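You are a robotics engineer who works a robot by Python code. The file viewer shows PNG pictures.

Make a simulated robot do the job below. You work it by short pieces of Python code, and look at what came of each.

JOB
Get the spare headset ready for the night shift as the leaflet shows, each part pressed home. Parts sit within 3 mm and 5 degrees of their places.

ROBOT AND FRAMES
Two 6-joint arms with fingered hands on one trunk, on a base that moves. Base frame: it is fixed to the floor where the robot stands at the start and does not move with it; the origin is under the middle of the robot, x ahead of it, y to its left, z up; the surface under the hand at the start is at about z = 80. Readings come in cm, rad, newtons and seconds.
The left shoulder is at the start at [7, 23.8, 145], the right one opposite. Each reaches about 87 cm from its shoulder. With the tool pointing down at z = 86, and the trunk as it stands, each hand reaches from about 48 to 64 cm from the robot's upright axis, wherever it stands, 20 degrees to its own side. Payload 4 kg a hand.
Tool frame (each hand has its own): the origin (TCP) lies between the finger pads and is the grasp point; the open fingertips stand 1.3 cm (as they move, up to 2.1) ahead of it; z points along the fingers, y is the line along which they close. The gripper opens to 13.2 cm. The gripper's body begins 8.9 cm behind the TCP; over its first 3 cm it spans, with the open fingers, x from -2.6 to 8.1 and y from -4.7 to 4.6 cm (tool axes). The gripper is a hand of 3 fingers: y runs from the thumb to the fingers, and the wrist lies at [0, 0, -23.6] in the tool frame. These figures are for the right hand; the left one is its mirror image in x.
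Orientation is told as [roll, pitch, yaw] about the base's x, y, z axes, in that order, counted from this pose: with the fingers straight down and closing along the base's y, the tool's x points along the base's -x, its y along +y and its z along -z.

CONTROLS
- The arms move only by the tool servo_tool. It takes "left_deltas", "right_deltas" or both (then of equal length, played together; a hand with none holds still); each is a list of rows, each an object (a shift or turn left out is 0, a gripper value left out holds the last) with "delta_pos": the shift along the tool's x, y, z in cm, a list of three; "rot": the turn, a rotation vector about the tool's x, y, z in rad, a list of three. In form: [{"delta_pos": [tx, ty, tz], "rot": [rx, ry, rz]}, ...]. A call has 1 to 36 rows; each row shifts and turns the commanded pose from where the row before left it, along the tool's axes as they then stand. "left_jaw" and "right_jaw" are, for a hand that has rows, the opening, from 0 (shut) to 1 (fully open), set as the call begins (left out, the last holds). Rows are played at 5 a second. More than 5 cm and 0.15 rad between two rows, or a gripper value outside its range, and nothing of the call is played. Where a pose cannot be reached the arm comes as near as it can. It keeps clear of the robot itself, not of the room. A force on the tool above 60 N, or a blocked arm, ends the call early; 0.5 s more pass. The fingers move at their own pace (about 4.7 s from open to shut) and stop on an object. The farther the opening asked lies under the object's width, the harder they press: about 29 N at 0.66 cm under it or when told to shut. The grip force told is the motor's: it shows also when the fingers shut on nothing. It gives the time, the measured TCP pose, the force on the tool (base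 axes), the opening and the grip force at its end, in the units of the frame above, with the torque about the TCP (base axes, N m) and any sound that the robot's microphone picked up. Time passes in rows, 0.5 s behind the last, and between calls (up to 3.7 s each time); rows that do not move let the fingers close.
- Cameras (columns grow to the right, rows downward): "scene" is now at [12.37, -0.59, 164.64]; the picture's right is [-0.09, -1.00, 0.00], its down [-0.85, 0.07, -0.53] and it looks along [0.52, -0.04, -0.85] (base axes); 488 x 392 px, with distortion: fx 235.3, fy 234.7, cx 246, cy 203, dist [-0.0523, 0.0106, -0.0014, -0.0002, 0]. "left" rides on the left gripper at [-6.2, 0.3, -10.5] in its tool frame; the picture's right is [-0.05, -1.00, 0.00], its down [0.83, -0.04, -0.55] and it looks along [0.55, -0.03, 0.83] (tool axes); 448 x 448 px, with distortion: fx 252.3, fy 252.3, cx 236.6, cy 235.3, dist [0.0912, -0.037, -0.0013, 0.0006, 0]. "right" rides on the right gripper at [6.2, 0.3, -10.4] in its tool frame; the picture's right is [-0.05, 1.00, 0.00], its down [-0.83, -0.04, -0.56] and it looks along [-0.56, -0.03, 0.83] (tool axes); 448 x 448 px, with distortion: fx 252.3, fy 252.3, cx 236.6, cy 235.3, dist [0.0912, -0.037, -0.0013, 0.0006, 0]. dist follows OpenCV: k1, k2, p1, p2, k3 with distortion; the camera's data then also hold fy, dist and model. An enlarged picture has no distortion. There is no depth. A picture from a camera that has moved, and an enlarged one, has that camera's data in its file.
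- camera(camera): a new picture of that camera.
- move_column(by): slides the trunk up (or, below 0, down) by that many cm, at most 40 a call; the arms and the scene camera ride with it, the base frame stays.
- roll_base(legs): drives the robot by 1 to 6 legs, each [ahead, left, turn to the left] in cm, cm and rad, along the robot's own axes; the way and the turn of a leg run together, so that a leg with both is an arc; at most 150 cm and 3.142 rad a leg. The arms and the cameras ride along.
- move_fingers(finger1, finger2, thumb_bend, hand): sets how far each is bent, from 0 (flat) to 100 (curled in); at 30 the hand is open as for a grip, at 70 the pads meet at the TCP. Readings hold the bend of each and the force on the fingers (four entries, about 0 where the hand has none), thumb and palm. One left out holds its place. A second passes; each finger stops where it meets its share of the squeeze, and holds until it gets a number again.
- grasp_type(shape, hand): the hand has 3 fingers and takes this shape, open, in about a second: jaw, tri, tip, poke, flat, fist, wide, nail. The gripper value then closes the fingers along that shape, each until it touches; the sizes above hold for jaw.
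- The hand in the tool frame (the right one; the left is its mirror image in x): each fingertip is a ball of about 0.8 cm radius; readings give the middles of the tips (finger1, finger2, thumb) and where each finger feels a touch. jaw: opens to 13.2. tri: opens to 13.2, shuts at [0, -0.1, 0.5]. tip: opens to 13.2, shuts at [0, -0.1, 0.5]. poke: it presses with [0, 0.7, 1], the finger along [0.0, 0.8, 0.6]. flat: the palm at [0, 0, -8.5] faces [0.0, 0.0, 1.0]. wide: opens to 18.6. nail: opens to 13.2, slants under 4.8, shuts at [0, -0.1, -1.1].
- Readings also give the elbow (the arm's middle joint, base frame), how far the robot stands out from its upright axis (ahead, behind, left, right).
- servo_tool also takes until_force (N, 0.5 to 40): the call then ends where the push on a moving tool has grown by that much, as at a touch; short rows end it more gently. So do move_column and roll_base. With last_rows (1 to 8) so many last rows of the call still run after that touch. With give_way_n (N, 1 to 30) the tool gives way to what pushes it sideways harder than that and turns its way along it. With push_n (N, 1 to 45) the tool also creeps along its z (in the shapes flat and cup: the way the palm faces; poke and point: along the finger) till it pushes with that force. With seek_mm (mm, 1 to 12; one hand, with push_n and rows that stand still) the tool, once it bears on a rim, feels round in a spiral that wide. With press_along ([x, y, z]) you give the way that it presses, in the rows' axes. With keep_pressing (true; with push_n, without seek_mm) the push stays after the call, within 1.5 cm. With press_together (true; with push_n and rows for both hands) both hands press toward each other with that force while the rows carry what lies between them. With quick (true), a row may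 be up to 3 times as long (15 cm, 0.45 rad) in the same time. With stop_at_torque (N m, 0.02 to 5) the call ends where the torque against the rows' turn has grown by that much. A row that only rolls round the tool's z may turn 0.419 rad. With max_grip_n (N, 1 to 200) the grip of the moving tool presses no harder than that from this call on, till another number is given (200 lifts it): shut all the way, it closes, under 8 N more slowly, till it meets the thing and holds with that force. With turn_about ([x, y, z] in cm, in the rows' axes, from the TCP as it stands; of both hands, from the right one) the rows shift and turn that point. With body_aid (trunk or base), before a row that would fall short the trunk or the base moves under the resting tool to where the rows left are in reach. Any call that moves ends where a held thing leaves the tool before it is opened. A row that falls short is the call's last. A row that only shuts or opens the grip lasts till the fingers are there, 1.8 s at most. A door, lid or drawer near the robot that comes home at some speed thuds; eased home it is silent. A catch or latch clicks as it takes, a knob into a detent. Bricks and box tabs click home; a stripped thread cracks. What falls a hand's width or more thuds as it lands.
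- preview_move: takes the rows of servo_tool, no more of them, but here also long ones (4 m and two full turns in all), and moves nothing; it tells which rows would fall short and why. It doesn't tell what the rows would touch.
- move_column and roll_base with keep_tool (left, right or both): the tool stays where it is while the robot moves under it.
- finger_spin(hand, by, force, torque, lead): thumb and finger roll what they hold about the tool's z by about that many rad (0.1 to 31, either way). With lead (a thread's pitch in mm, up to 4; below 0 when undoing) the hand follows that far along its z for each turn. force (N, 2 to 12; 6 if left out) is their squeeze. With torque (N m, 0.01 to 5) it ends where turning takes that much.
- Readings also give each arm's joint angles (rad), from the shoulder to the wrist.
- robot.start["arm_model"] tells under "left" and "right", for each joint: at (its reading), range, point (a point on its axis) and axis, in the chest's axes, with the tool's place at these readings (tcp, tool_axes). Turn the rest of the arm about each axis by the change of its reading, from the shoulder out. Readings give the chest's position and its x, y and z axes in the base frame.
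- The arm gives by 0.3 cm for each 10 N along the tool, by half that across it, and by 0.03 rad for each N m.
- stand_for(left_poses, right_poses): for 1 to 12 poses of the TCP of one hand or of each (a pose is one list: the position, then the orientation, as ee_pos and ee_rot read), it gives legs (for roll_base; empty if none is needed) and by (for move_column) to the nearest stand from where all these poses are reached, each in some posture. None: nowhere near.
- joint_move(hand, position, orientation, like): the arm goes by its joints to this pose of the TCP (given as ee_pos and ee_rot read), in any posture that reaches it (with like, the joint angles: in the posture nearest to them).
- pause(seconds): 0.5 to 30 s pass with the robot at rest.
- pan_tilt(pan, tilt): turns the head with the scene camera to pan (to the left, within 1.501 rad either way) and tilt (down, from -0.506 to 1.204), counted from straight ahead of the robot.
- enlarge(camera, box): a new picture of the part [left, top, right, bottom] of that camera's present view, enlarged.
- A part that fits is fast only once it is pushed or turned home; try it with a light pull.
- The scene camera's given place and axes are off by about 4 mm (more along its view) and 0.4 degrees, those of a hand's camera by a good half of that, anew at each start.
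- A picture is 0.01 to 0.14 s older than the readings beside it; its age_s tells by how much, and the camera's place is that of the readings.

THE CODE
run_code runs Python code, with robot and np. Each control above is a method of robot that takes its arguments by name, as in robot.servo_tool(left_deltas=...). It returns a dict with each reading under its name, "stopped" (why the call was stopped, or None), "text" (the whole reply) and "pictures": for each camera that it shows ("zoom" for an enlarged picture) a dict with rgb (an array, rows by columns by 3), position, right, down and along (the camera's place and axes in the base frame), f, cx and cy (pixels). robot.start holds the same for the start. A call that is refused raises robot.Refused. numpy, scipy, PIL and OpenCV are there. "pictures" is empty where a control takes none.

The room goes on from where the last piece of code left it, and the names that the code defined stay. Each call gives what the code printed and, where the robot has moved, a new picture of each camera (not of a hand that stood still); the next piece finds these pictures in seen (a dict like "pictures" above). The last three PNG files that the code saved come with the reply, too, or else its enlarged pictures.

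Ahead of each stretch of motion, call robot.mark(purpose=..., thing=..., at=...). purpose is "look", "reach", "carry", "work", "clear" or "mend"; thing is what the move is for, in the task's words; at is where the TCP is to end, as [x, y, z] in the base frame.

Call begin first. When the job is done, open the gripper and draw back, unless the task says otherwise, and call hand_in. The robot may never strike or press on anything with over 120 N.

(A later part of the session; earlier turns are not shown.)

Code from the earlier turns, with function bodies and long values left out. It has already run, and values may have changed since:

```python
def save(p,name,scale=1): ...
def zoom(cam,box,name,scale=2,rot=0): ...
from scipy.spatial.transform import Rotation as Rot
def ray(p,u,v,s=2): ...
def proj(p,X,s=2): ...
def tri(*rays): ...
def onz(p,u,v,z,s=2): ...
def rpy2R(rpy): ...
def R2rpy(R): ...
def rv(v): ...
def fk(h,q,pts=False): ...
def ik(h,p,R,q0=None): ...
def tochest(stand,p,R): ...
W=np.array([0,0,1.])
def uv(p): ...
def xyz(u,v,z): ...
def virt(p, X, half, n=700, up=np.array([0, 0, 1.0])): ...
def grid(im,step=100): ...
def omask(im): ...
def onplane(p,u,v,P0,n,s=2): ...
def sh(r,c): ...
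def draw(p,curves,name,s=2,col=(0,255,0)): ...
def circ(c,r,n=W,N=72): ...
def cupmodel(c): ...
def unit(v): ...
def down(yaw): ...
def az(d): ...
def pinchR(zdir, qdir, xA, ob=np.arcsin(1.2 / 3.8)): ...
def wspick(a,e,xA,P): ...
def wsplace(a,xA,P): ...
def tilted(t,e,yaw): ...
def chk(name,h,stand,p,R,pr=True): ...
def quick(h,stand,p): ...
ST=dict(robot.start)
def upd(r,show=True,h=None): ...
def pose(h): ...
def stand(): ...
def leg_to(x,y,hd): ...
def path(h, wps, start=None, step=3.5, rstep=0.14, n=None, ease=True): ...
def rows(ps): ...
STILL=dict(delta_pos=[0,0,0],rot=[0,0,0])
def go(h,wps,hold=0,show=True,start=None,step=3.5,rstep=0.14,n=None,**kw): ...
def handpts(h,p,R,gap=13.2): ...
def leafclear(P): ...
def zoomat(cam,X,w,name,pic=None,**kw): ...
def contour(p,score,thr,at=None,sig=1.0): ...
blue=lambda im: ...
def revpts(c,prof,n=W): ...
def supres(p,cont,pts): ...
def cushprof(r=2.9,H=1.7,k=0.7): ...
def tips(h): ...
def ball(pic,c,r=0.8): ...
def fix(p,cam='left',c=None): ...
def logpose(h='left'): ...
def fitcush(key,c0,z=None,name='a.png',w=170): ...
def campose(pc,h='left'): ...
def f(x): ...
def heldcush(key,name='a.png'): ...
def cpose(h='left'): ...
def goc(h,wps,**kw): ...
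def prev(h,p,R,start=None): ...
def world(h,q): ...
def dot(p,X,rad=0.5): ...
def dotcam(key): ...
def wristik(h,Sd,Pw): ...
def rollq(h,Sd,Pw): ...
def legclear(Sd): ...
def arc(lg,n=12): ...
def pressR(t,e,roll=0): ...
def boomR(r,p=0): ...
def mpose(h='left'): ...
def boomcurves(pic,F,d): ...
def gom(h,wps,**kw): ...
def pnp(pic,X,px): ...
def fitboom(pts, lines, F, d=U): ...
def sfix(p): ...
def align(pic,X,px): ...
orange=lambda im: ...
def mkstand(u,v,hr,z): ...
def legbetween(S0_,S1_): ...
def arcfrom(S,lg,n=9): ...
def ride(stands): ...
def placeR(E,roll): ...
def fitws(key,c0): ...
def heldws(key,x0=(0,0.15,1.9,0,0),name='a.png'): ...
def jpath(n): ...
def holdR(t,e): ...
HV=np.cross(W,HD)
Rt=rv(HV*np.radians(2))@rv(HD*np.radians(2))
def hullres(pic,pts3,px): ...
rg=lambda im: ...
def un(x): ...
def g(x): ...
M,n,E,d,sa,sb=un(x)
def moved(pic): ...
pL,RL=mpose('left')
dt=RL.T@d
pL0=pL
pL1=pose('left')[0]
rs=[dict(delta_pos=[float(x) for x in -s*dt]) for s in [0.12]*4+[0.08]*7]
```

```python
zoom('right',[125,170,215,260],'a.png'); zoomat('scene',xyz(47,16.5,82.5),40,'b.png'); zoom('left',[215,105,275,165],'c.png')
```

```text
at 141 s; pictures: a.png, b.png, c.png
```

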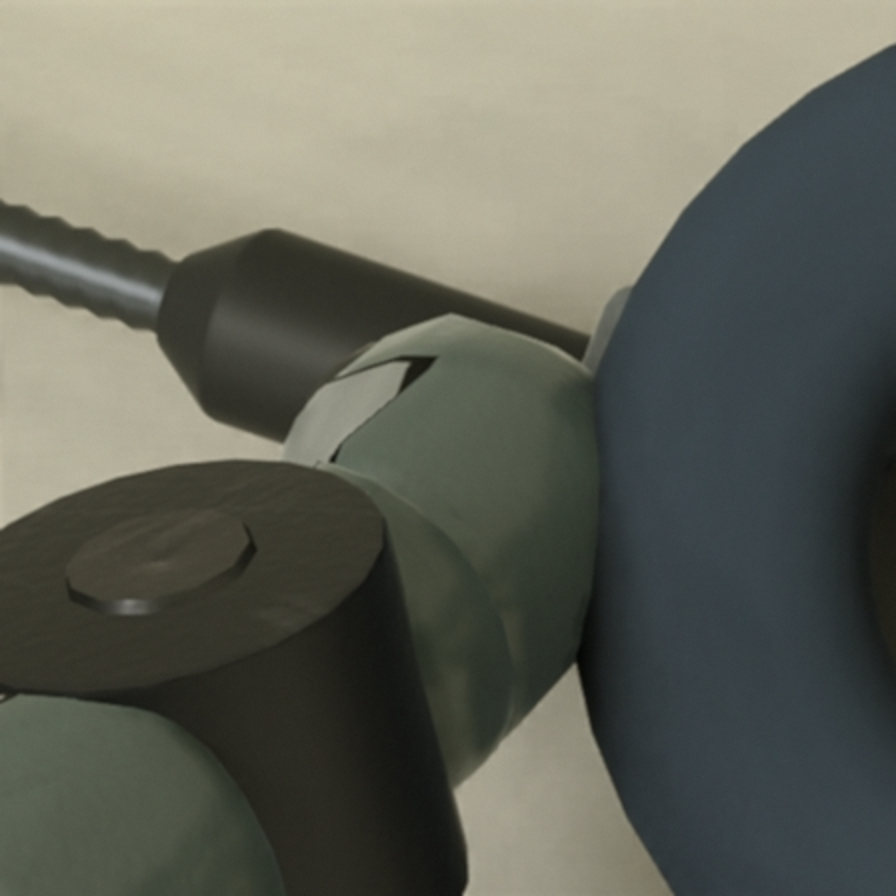

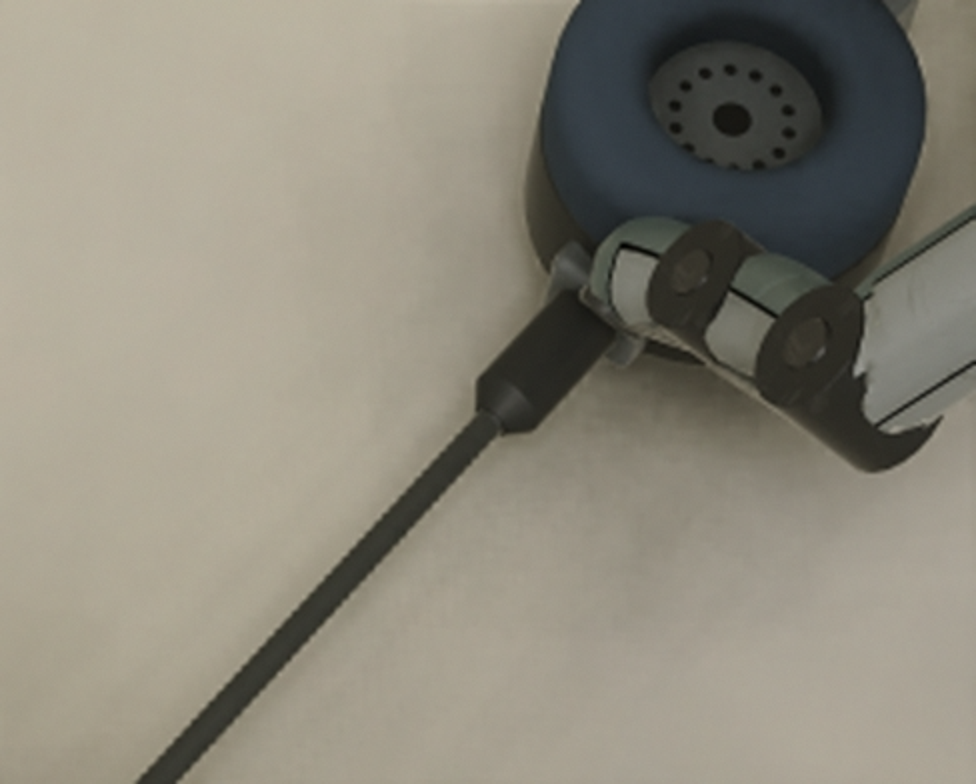

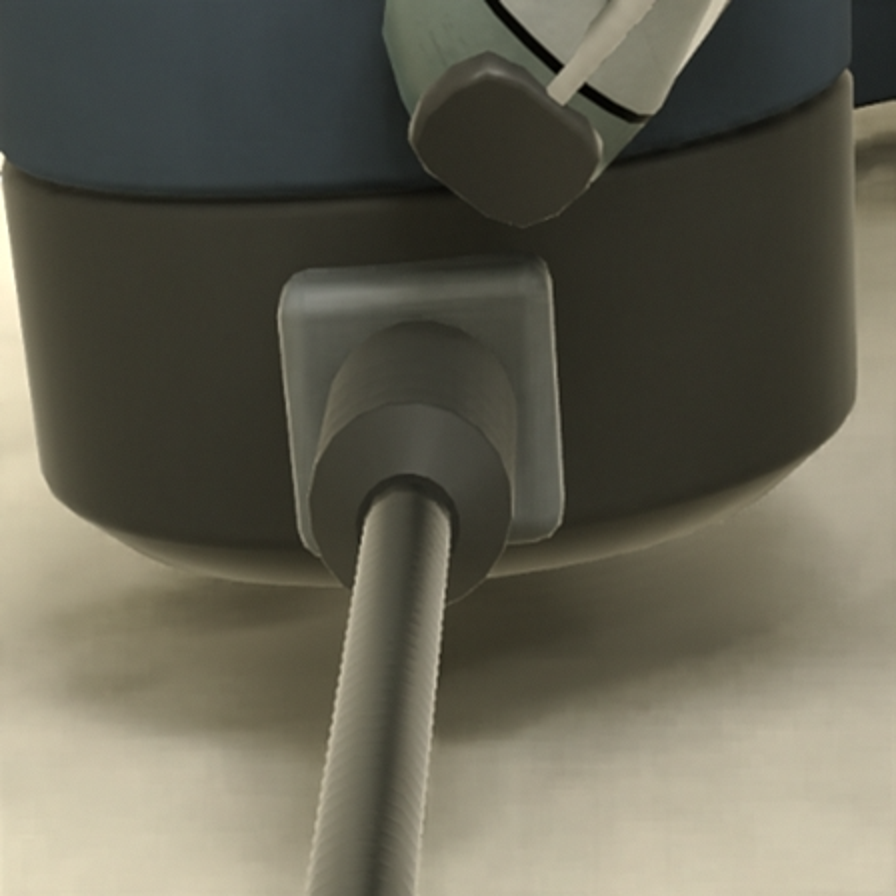

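```python
pL2=pose('left')[0]
robot.mark(purpose="mend",thing="windscreen",at=[float(x) for x in pL2-1.55*d])
ST.pop('heard',None)
rs=[dict(delta_pos=[float(x) for x in -s*dt]) for s in [0.2,0.4,0.4,0.35,0.2]]
r=upd(robot.servo_tool(left_deltas=rs),h='left')
print((pose('left')[0]-pL0)@d)
zoom('left',[187,146,283,242],'a.png');zoomat('scene',xyz(32.3,15.7,82.8),40,'c.png')
```

```text
time_s: 142.1
left_ee_pos: [35.69, 3.33, 82.57]
left_ee_rot: [1.381, -1.36, -1.654]
left_wrist_force: [-0.4, -0.4, -0.5]
left_moment: [-0.01, -0.03, 0.0]
left_finger_gap: 1.38
left_grip_force: 11.2
left_bend: [66.0, 67.0, 66.0]
left_finger forces: [5.8, 5.3, 0.0, 0.0, 10.3, 0.1]
left_fingertips: [[-1.25, 1.48, 0.51], [1.23, 1.32, 0.54], [0.02, -1.58, 0.28]]
left_touch: [[-0.78, 1.01, 0.41], [0.73, 0.88, 0.52], [0.01, -0.8, 0.21]]
left_joint angles: [-0.222, -0.094, 0.0, 0.991, 2.443, -0.841, -1.395]
left joints allow a turn about the tool's z of: [1.571, -4.363]
robot x, y, heading: [-5.38, -13.69, 0.217]
stopped: None
0.3517084415155401
at 142 s; pictures: scene, left, a.png, c.png
```

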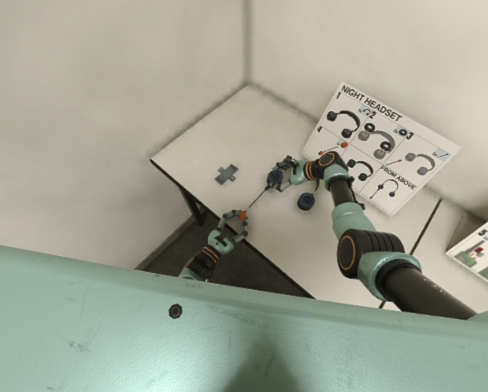

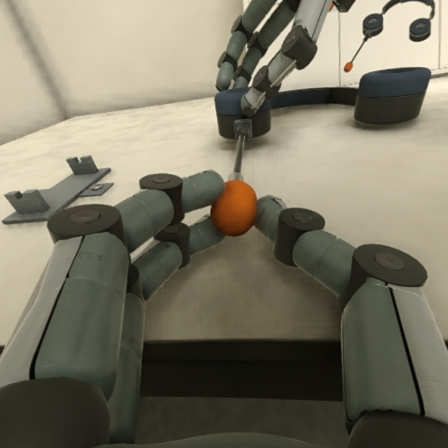

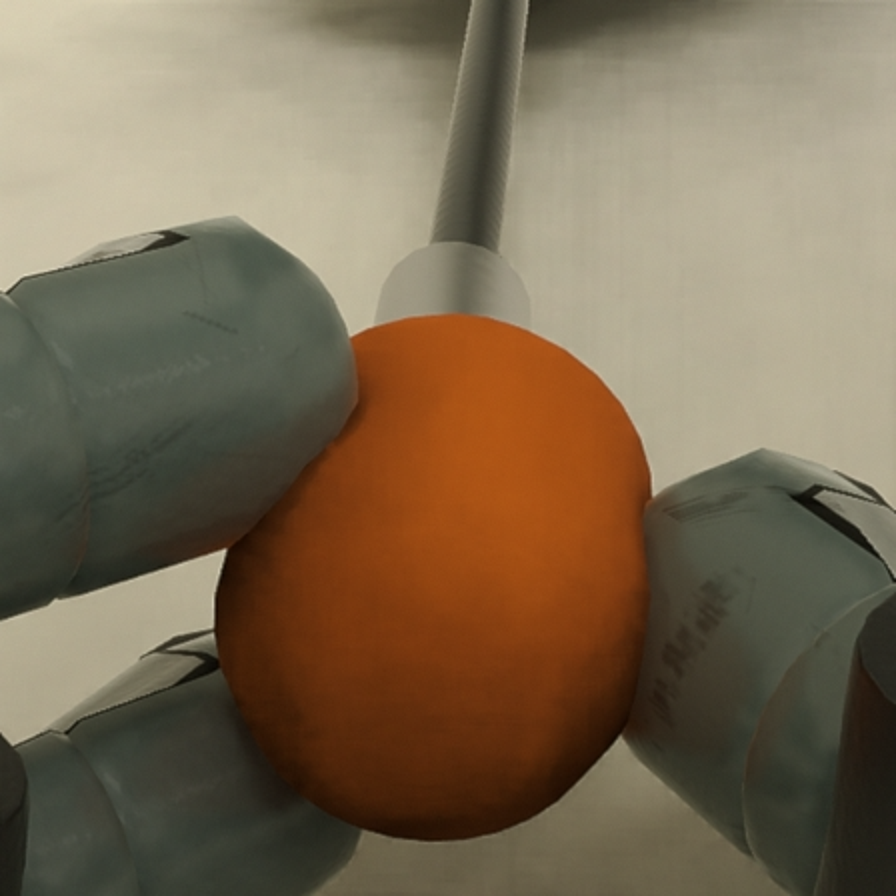

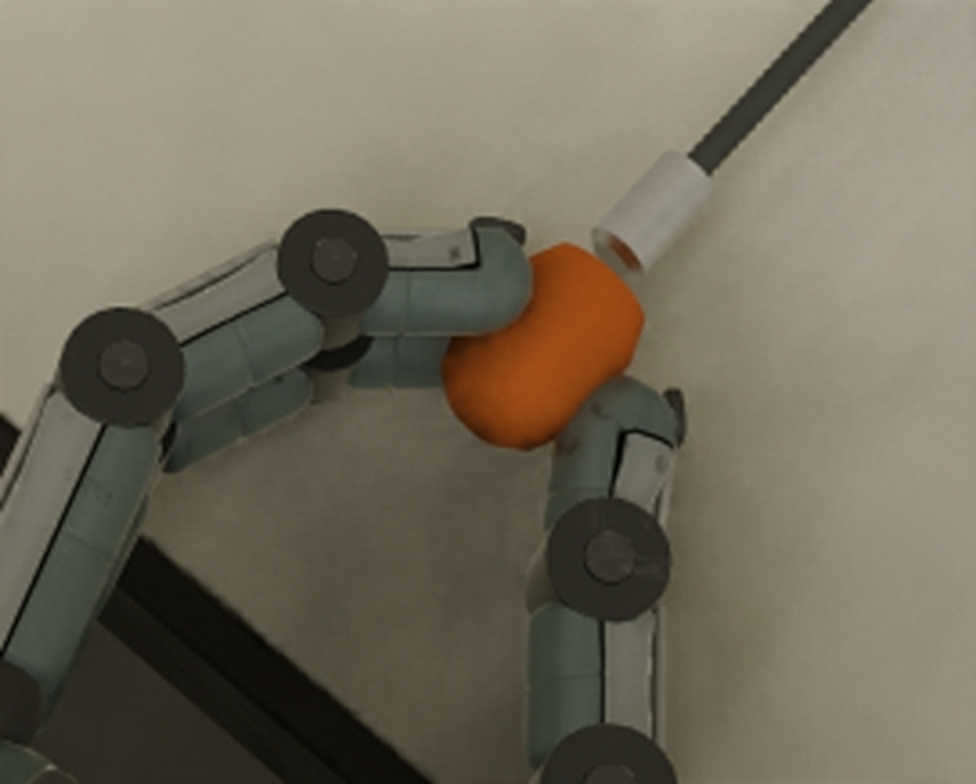

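```python
pL3=pose('left')[0]
robot.mark(purpose="work",thing="windscreen",at=[float(x) for x in pL3+2.7*d])
ST.pop('heard',None)
steps=[0.12,0.14,0.14,0.16,0.2,0.25,0.25,0.25,0.22,0.18,0.15]+[0.1]*9
print(sum(steps))
rs=[dict(delta_pos=[float(x) for x in s*dt+(np.array([0.015,0.012,0]) if i<2 else 0)]) for i,s in enumerate(steps)]
S1=[STILL] if isinstance(STILL,dict) else STILL[:1]
r=upd(robot.servo_tool(left_deltas=rs+S1*3,until_force=11))
print((pose('left')[0]-pL0)@d)
zoom('left',[187,146,283,242],'a.png');zoomat('scene',xyz(33.3,15.7,82.8),40,'c.png')
```

```text
2.96
time_s: 146.9
left_ee_pos: [38.39, 2.52, 82.48]
left_ee_rot: [1.376, -1.361, -1.647]
left_wrist_force: [-5.5, 1.2, 0.2]
left_mean force: [-5.36, 1.82, 0.06]
left_moment: [-0.01, 0.03, 0.05]
left_finger_gap: 1.45
left_grip_force: 10.6
left_bend: [66.0, 67.0, 66.0]
left_finger forces: [6.5, 5.8, 0.0, 0.0, 10.9, 0.0]
left_fingertips: [[-1.25, 1.48, 0.51], [1.23, 1.32, 0.54], [0.02, -1.37, 0.38]]
left_touch: [[-0.77, 0.92, 0.37], [0.7, 0.83, 0.49], [-0.06, -0.82, 0.26]]
left_joint angles: [-0.143, -0.115, 0.0, 0.911, 2.445, -0.829, -1.417]
right_ee_pos: [54.56, -2.81, 85.22]
right_ee_rot: [0.182, 0.755, -1.423]
right_wrist_force: [5.4, -1.6, -1.0]
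right_mean force: [5.61, -1.91, -0.74]
right_moment: [-0.01, -0.14, -0.01]
right_finger_gap: 4.66
right_grip_force: 18.4
right_bend: [59.0, 53.0, 57.0]
right_finger forces: [8.6, 13.4, 0.0, 0.0, 14.3, 0.1]
right_fingertips: [[1.24, 2.65, 0.4], [-1.18, 3.53, 0.45], [-0.04, -3.07, 0.41]]
right_touch: [[0.67, 2.69, 1.16], [-1.18, 3.03, 0.49], [-0.05, -2.5, 0.49]]
right_joint angles: [0.546, -0.103, 0.0, 0.726, 0.721, -1.075, -0.11]
left joints allow a turn about the tool's z of: [1.571, -4.363]
robot x, y, heading: [-5.38, -13.69, 0.217]
heard: snap
stopped: None
3.1710070806807966
at 147 s; pictures: scene, left, a.png, c.png
```

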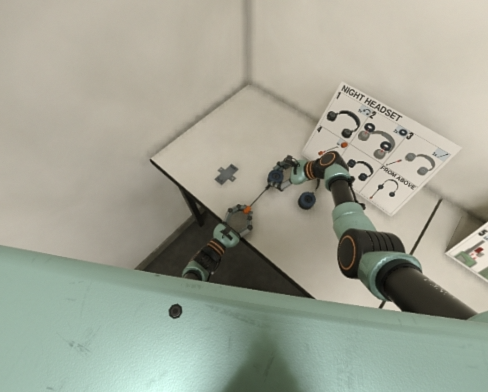

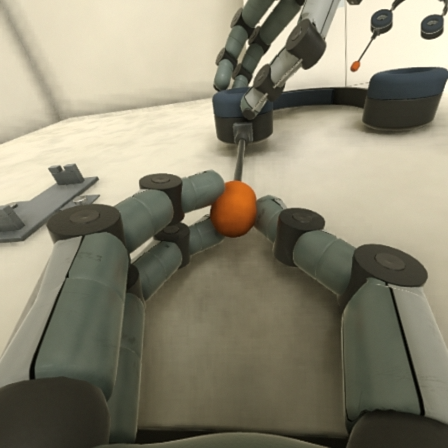

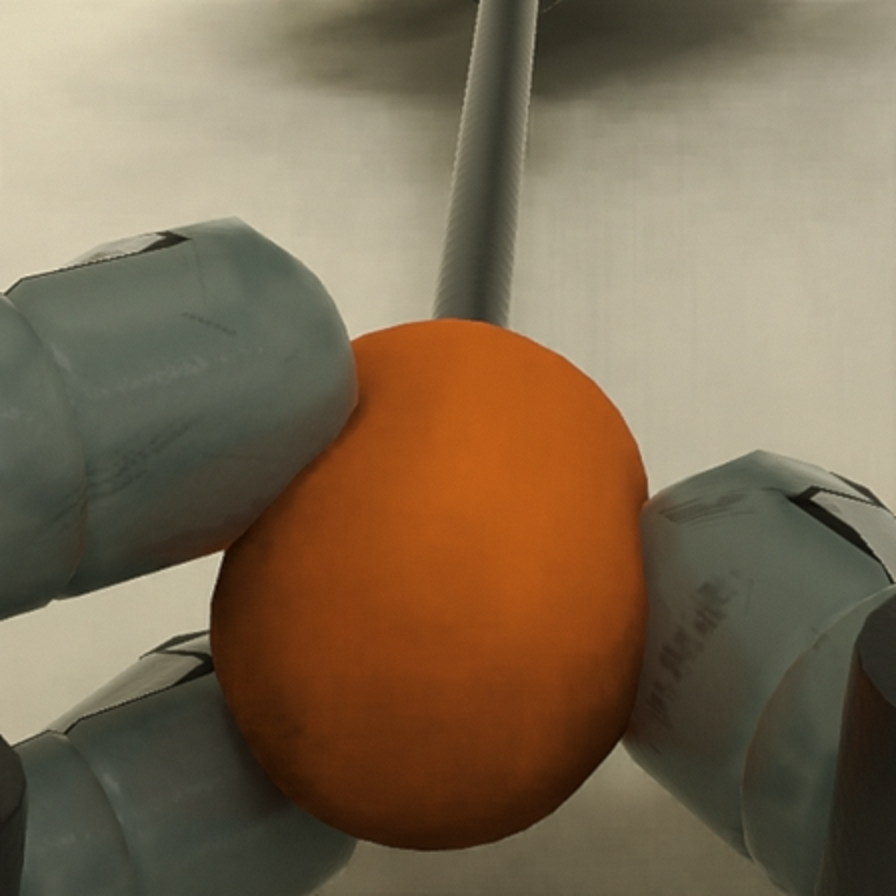

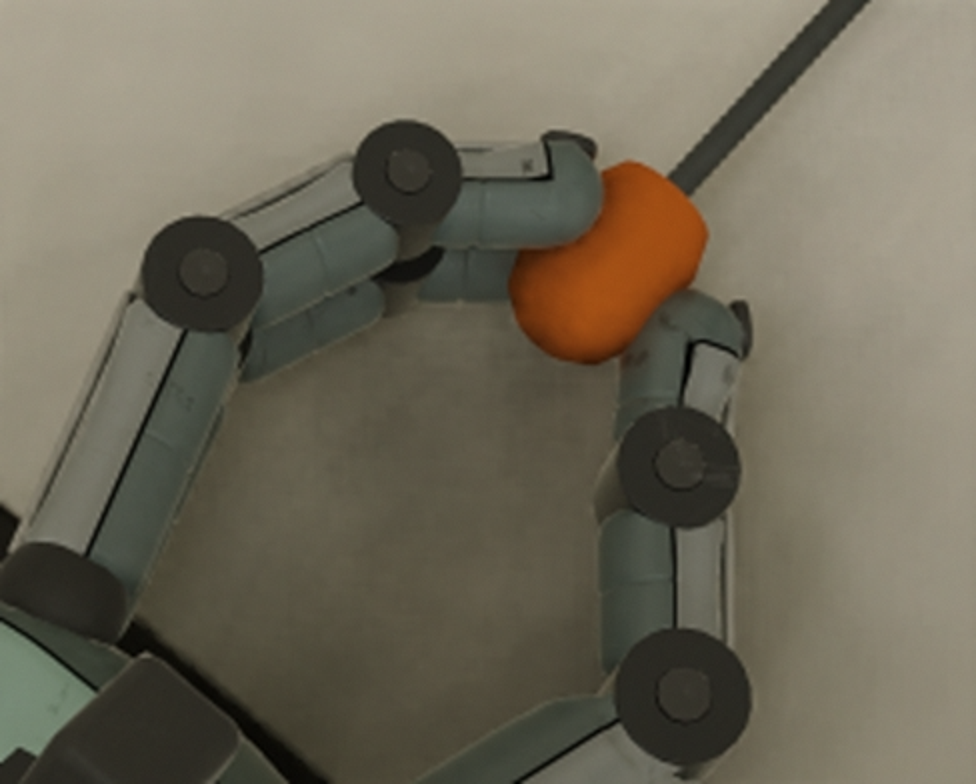

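```python
pL4=pose('left')[0]
robot.mark(purpose="work",thing="windscreen (light pull check)",at=[float(x) for x in pL4-0.6*d])
ST.pop('heard',None)
rs=[dict(delta_pos=[float(x) for x in -s*dt]) for s in [0.15,0.15,0.15,0.1,0.07]]
r=upd(robot.servo_tool(left_deltas=rs+S1*4),show=False)
def rep(r):
    fl=np.array(r['left_mean force']);fr=np.array(r['right_mean force'])
    print('L',fl,fl@d,'R',fr,fr@d,'heard',r.get('heard'),'stopped',r['stopped'],(pose('left')[0]-pL0)@d); return (fl@d-fr@d)/2
f=rep(r); print('tension',f)
zoomat('scene',xyz(33.3,15.7,82.8),40,'c.png')
```

```text
L [ 0.64  0.35 -0.05] 0.4998416698110956 R [-0.87 -0.56 -0.64] -0.6281967849921829 heard None stopped None 2.680671624021052
tension 0.5640192274016392
at 149 s; pictures: scene, right, left, c.png
```

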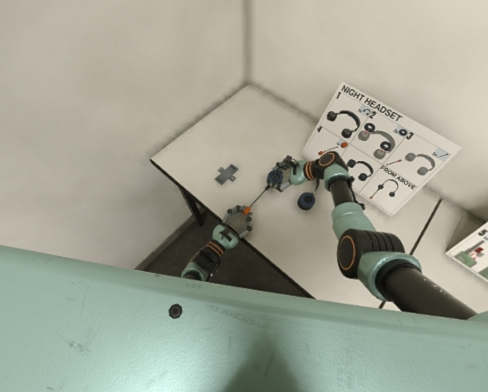

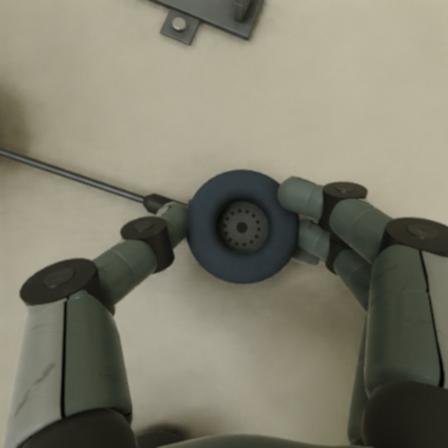

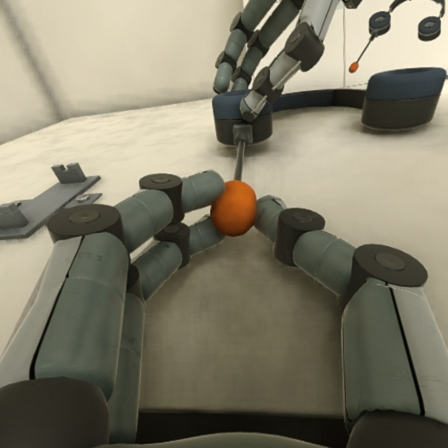

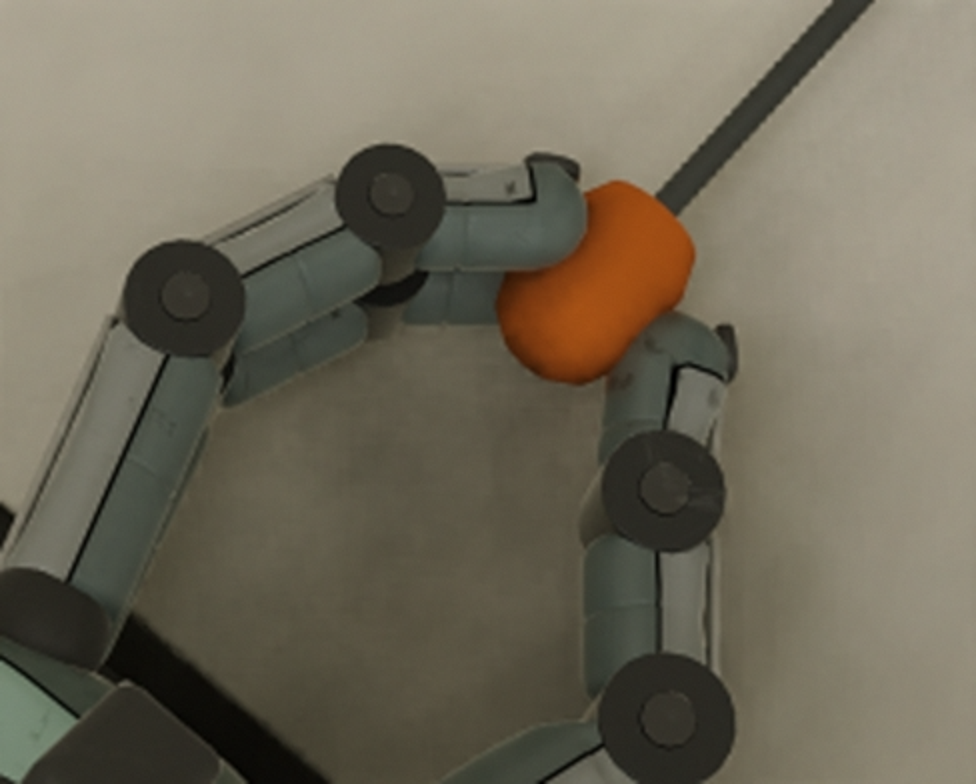

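```python
pL5,RL5=mpose('left')
pOut=pL5-7*d+9*W+4*HV
wpsL=[(pL5-3.0*d+0.15*W,RL5),(pL5-5.5*d+3*W+1*HV,RL5),(pOut,RL5)]
psL=path('left',wpsL,start=(pL5,RL5),step=1.8)
print(len(psL), robot.preview_move(left_deltas=rows(psL))['text'][:400])
robot.mark(purpose="clear",thing="windscreen",at=[float(x) for x in pOut])
ST.pop('heard',None)
r=upd(robot.servo_tool(left_deltas=[dict(delta_pos=[float(x) for x in 0.1*dt])]+S1*4,left_jaw=0.24),h='left')
zoom('left',[167,146,303,262],'a.png');zoomat('scene',xyz(33.3,15.7,82.8),40,'c.png')
```

```text
10 every row is in reach
left fingertips at the last pose, as now bent (base frame): [[33.3, 9.8, 93.2], [33.3, 10.2, 90.8], [32.4, 7.3, 91.4]]
time_s: 150.2
left_ee_pos: [37.98, 2.82, 82.46]
left_ee_rot: [1.381, -1.361, -1.655]
left_wrist_force: [-0.3, -0.2, -0.6]
left_mean force: [-0.02, 0.17, -0.16]
left_moment: [-0.04, -0.01, 0.03]
left_finger_gap: 3.14
left_grip_force: 0.0
left_bend: [61.0, 60.0, 60.0]
left_finger forces: [0.0, 0.1, 0.0, 0.0, 0.0, 0.0]
left_fingertips: [[-1.18, 2.36, 0.47], [1.11, 2.43, 0.56], [-0.08, -2.58, 0.4]]
left_joint angles: [-0.157, -0.112, 0.0, 0.927, 2.443, -0.831, -1.41]
left joints allow a turn about the tool's z of: [1.571, -4.363]
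robot x, y, heading: [-5.38, -13.69, 0.217]
stopped: None
at 150 s; pictures: scene, left, a.png, c.png
```

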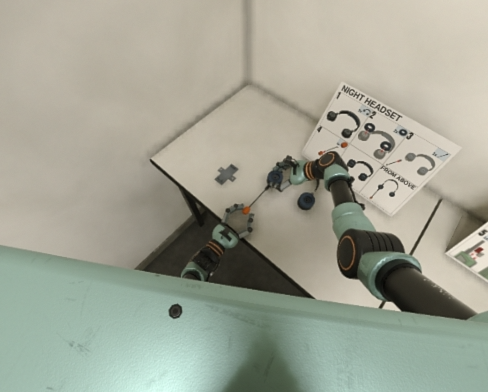

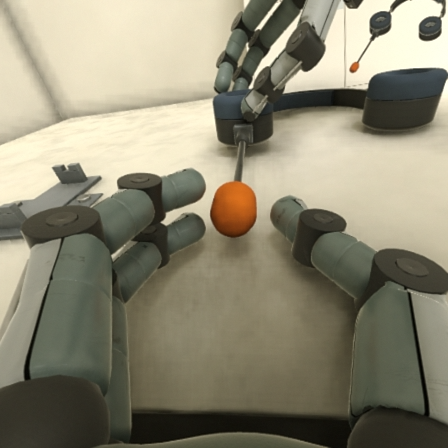

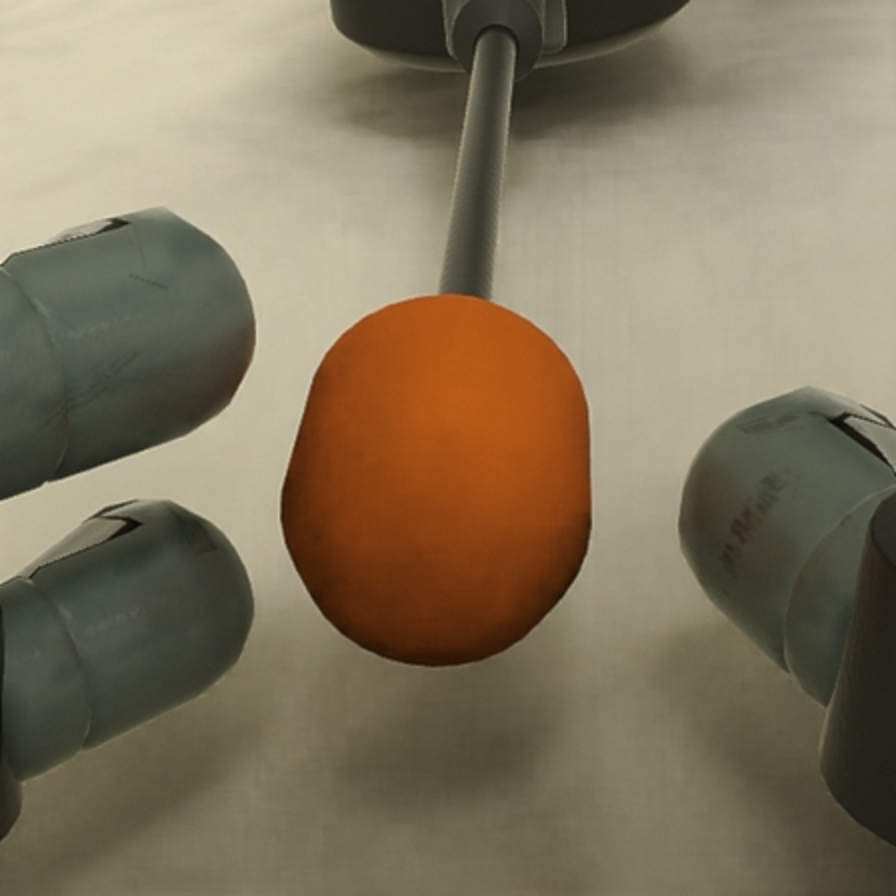

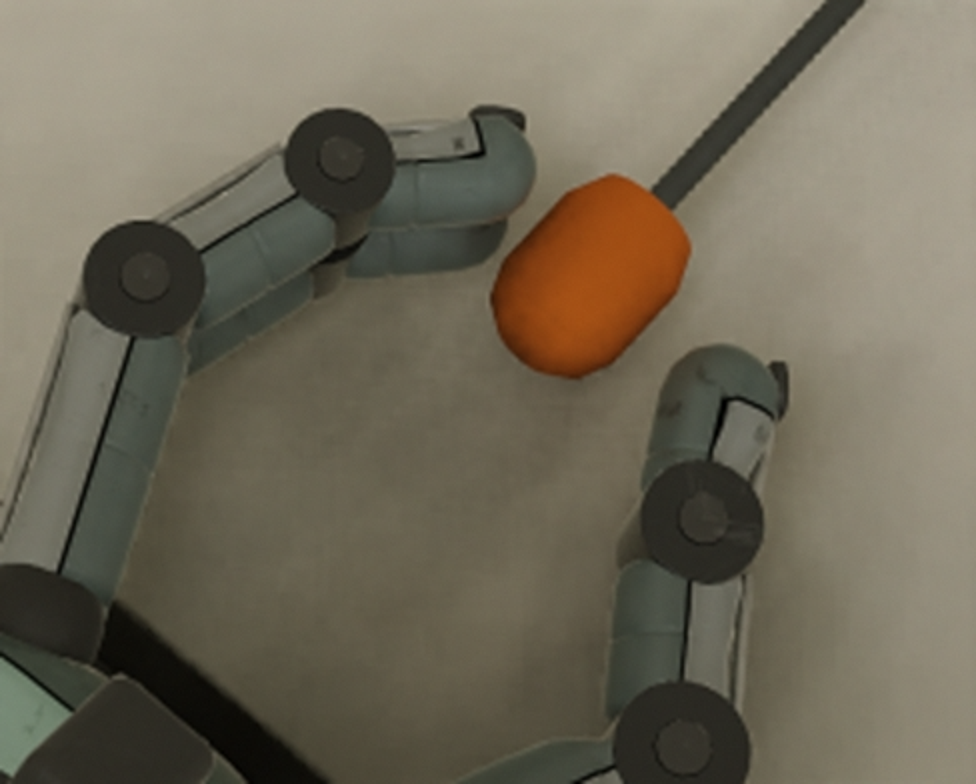

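```python
pL5,RL5=mpose('left')
pOut=pL5-9*d+13*W+6*HV
wpsL=[(pL5-3.0*d+0.15*W,RL5),(pL5-6*d+3*W+1*HV,RL5),(pOut,RL5)]
psL=path('left',wpsL,start=(pL5,RL5),step=2.2)
pv=robot.preview_move(left_deltas=rows(psL))['text']; print(len(psL),pv[:200])
assert 'every row is in reach' in pv
robot.mark(purpose="clear",thing="windscreen",at=[float(x) for x in pOut])
r=upd(robot.servo_tool(left_deltas=rows(psL)),h='left')
assert r['stopped'] is None and not r.get('heard')
pR,RR=mpose('right')
Rdn=Rt.T@RR; pdn=pR-0.8*W+0.1*HV
print(pR,pdn,Rot.from_matrix(Rt).as_rotvec())
psR=path('right',[(pdn,Rdn)],start=(pR,RR),n=6)
pv=robot.preview_move(right_deltas=rows(psR))['text']; print(pv[:200])
assert 'every row is in reach' in pv
robot.mark(purpose="carry",thing="headset",at=[float(x) for x in pdn])
r=upd(robot.servo_tool(right_deltas=rows(psR)+S1*2,until_force=4),h='right')
zoomat('left',xyz(51,10,82),190,'a.png');zoomat('scene',xyz(43,11,83),100,'c.png')
```

```text
10 every row is in reach
left fingertips at the last pose, as now bent (base frame): [[32.3, 13.2, 97.4], [32.5, 13.6, 95.1], [31.0, 8.8, 95.2]]
time_s: 152.4
left_ee_pos: [31.14, 11.35, 95.82]
left_ee_rot: [1.376, -1.359, -1.65]
left_wrist_force: [0.6, 0.5, -0.6]
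left_moment: [-0.02, 0.02, 0.0]
left_finger_gap: 3.17
left_grip_force: 0.1
left_bend: [61.0, 60.0, 60.0]
left_finger forces: [0.0, 0.1, 0.0, 0.1, 0.0, 0.0]
left_fingertips: [[-1.18, 2.36, 0.47], [1.11, 2.43, 0.56], [-0.08, -2.58, 0.4]]
left_joint angles: [-0.578, 0.133, 0.0, 1.752, 2.3, -0.572, -0.92]
left joints allow a turn about the tool's z of: [2.094, -3.84]
robot x, y, heading: [-5.38, -13.69, 0.217]
stopped: None
[54.339 -2.646 85.093] [54.369 -2.551 84.293] [ 0.044  0.023 -0.001]
every row is in reach
right fingertips at the last pose, as now bent (base frame): [[56.8, -1.3, 85.2], [57.9, -3.0, 83.7], [51.2, -2.4, 83.6]]
time_s: 154.2
right_ee_pos: [54.24, -2.57, 84.13]
right_ee_rot: [0.191, 0.71, -1.415]
right_wrist_force: [0.6, -0.5, -1.3]
right_mean force: [0.52, 0.14, -0.75]
right_moment: [-0.05, 0.07, -0.02]
right_finger_gap: 4.64
right_grip_force: 17.9
right_bend: [59.0, 54.0, 56.0]
right_finger forces: [7.4, 11.2, 0.0, 0.0, 17.3, 0.0]
right_fingertips: [[1.24, 2.65, 0.4], [-1.19, 3.5, 0.49], [-0.04, -3.07, 0.41]]
right_touch: [[0.76, 2.63, 1.18], [-1.09, 2.99, 0.46], [0.03, -2.52, 0.45]]
right_joint angles: [0.543, -0.119, 0.0, 0.717, 0.665, -1.047, -0.099]
right joints allow a turn about the tool's z of: [2.967, -2.793]
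robot x, y, heading: [-5.38, -13.69, 0.217]
stopped: None
at 154 s; pictures: scene, right, left, a.png, c.png
```

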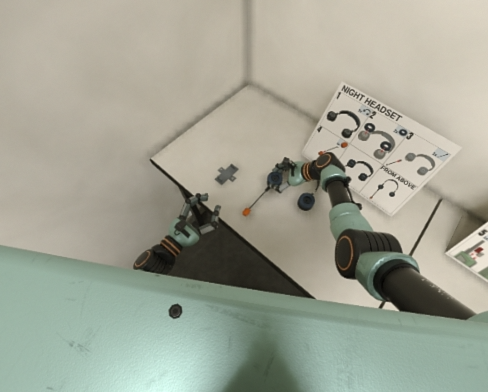

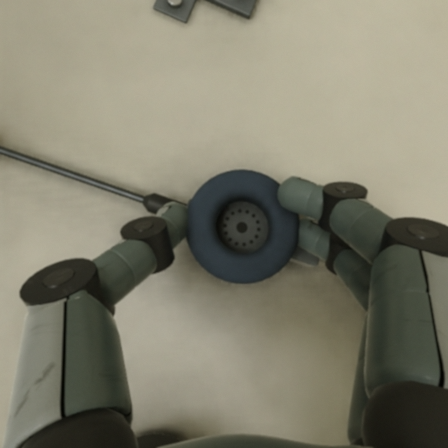

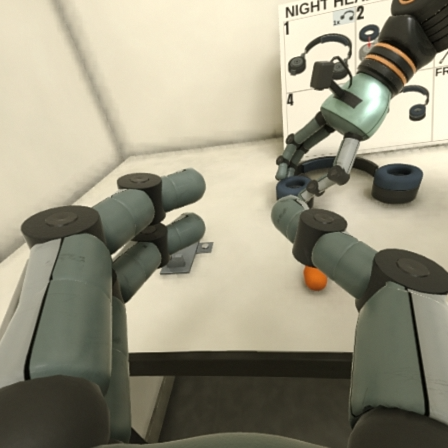

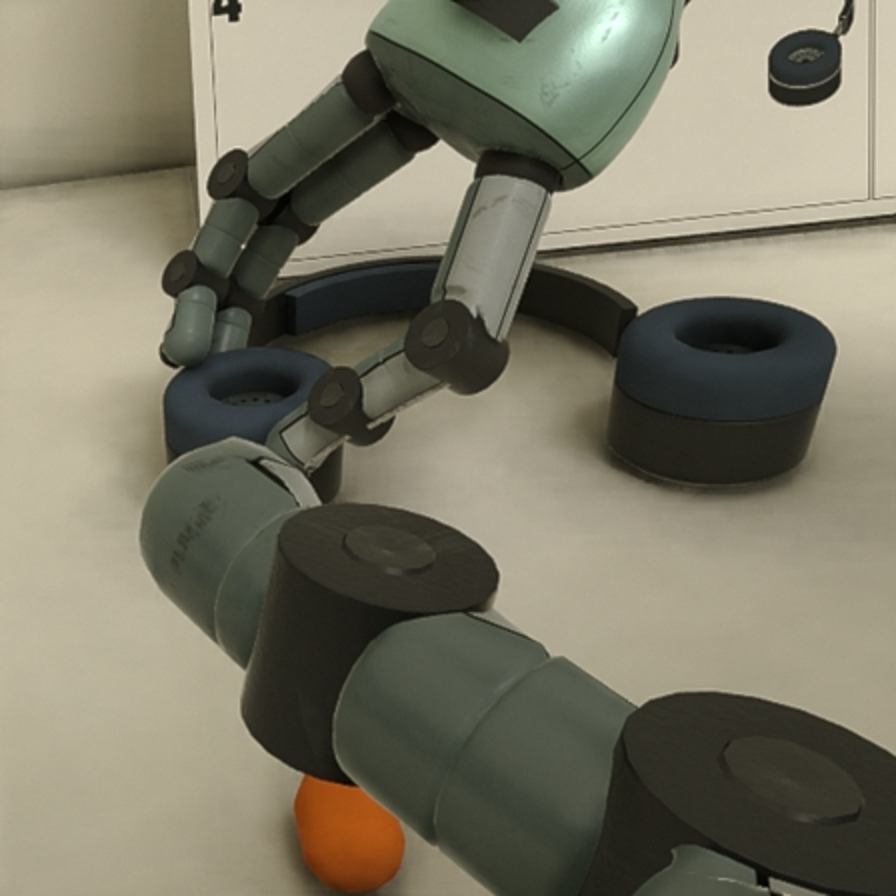

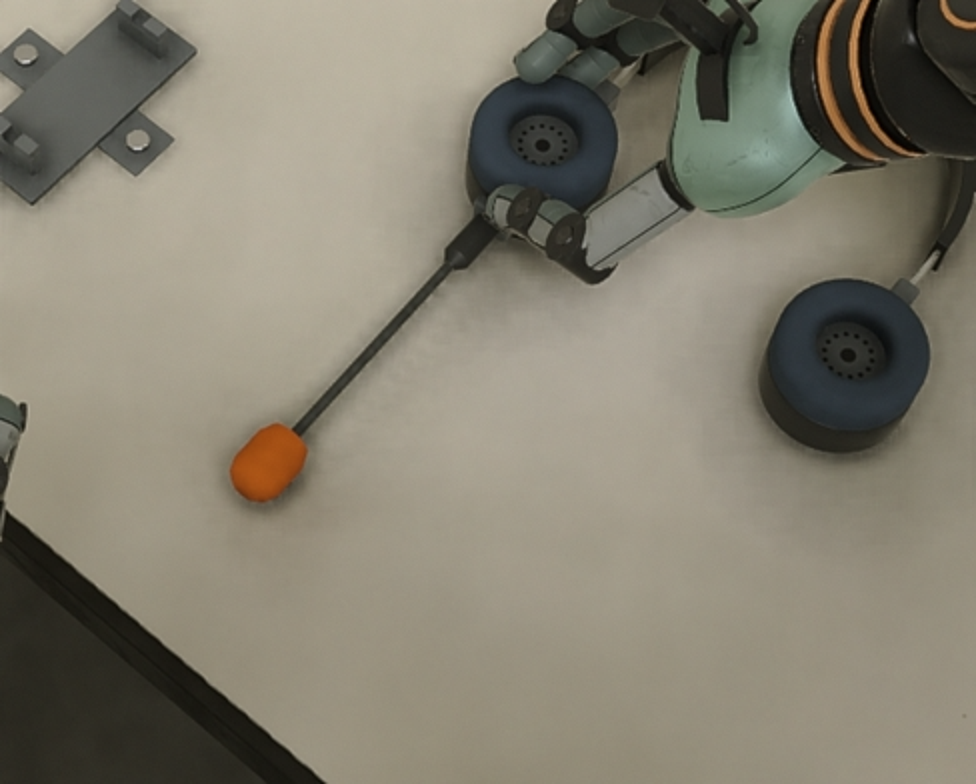

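```python
pR,RR=mpose('right')
dn=RR.T@(-W)
r=upd(robot.servo_tool(right_deltas=[dict(delta_pos=[float(x) for x in 0.06*dn])]*4+S1*3,until_force=1.8),h='right')
zoomat('left',xyz(51,10,82),190,'a.png')
```

```text
time_s: 155.8
right_ee_pos: [54.22, -2.47, 84.18]
right_ee_rot: [0.189, 0.71, -1.415]
right_wrist_force: [0.9, 0.6, -1.1]
right_mean force: [0.41, 0.12, -0.55]
right_moment: [-0.02, 0.02, 0.02]
right_finger_gap: 4.64
right_grip_force: 18.2
right_bend: [59.0, 54.0, 56.0]
right_finger forces: [7.6, 11.4, 0.1, 0.1, 17.2, 0.0]
right_fingertips: [[1.24, 2.65, 0.4], [-1.19, 3.5, 0.49], [-0.04, -3.07, 0.41]]
right_touch: [[0.72, 2.64, 1.14], [-1.12, 3.01, 0.49], [-0.04, -2.46, 0.47]]
right_joint angles: [0.548, -0.12, 0.0, 0.707, 0.667, -1.044, -0.103]
right joints allow a turn about the tool's z of: [2.967, -2.793]
robot x, y, heading: [-5.38, -13.69, 0.217]
stopped: None
at 156 s; pictures: scene, a.png
```

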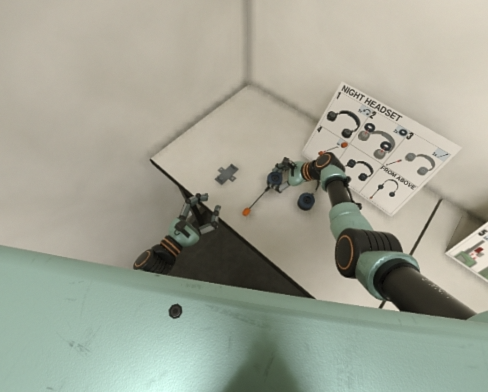

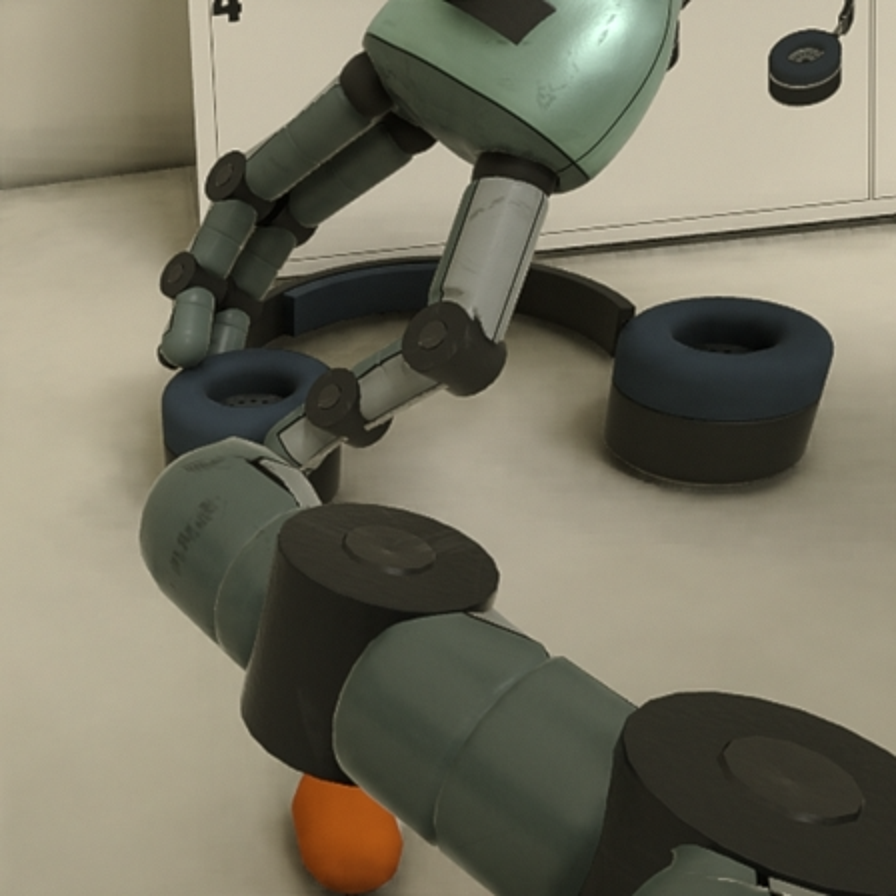

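```python
pR,RR=mpose('right')
hd=stand()[2]; RF=np.array([np.cos(hd),np.sin(hd),0]); RLf=np.array([-np.sin(hd),np.cos(hd),0])
pUp=pR+14*W-7*RLf-8*RF
wpsR=[(pR+2.8*W-0.4*RLf,RR),(pR+7*W-2.5*RLf-2*RF,RR),(pUp,RR)]
psR=path('right',wpsR,start=(pR,RR),step=2.2)
print(len(psR),robot.preview_move(right_deltas=rows(psR))['text'][:300])
robot.mark(purpose="clear",thing="headset",at=[float(x) for x in pUp])
r=upd(robot.servo_tool(right_deltas=S1*5,right_jaw=0.54),h='right')
zoom('right',[135,140,355,320],'a.png');zoomat('scene',xyz(43,11,83),100,'c.png')
```

```text
10 every row is in reach
right fingertips at the last pose, as now bent (base frame): [[50.5, -9.9, 98.9], [51.5, -11.6, 97.4], [44.9, -10.9, 97.3]]
time_s: 157.8
right_ee_pos: [54.23, -2.48, 84.19]
right_ee_rot: [0.193, 0.71, -1.414]
right_wrist_force: [-0.8, -0.2, -0.1]
right_mean force: [-0.05, -0.03, -0.16]
right_moment: [-0.02, 0.01, -0.01]
right_finger_gap: 7.11
right_grip_force: 0.0
right_bend: [49.0, 48.0, 49.0]
right_finger forces: [0.0, 0.0, 0.1, 0.1, 0.0, 0.2]
right_fingertips: [[1.24, 4.35, 0.53], [-1.18, 4.41, 0.61], [0.04, -4.57, 0.33]]
right_joint angles: [0.546, -0.12, 0.0, 0.709, 0.667, -1.044, -0.103]
right joints allow a turn about the tool's z of: [2.967, -2.793]
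robot x, y, heading: [-5.38, -13.69, 0.217]
stopped: None
at 158 s; pictures: scene, right, a.png, c.png
```

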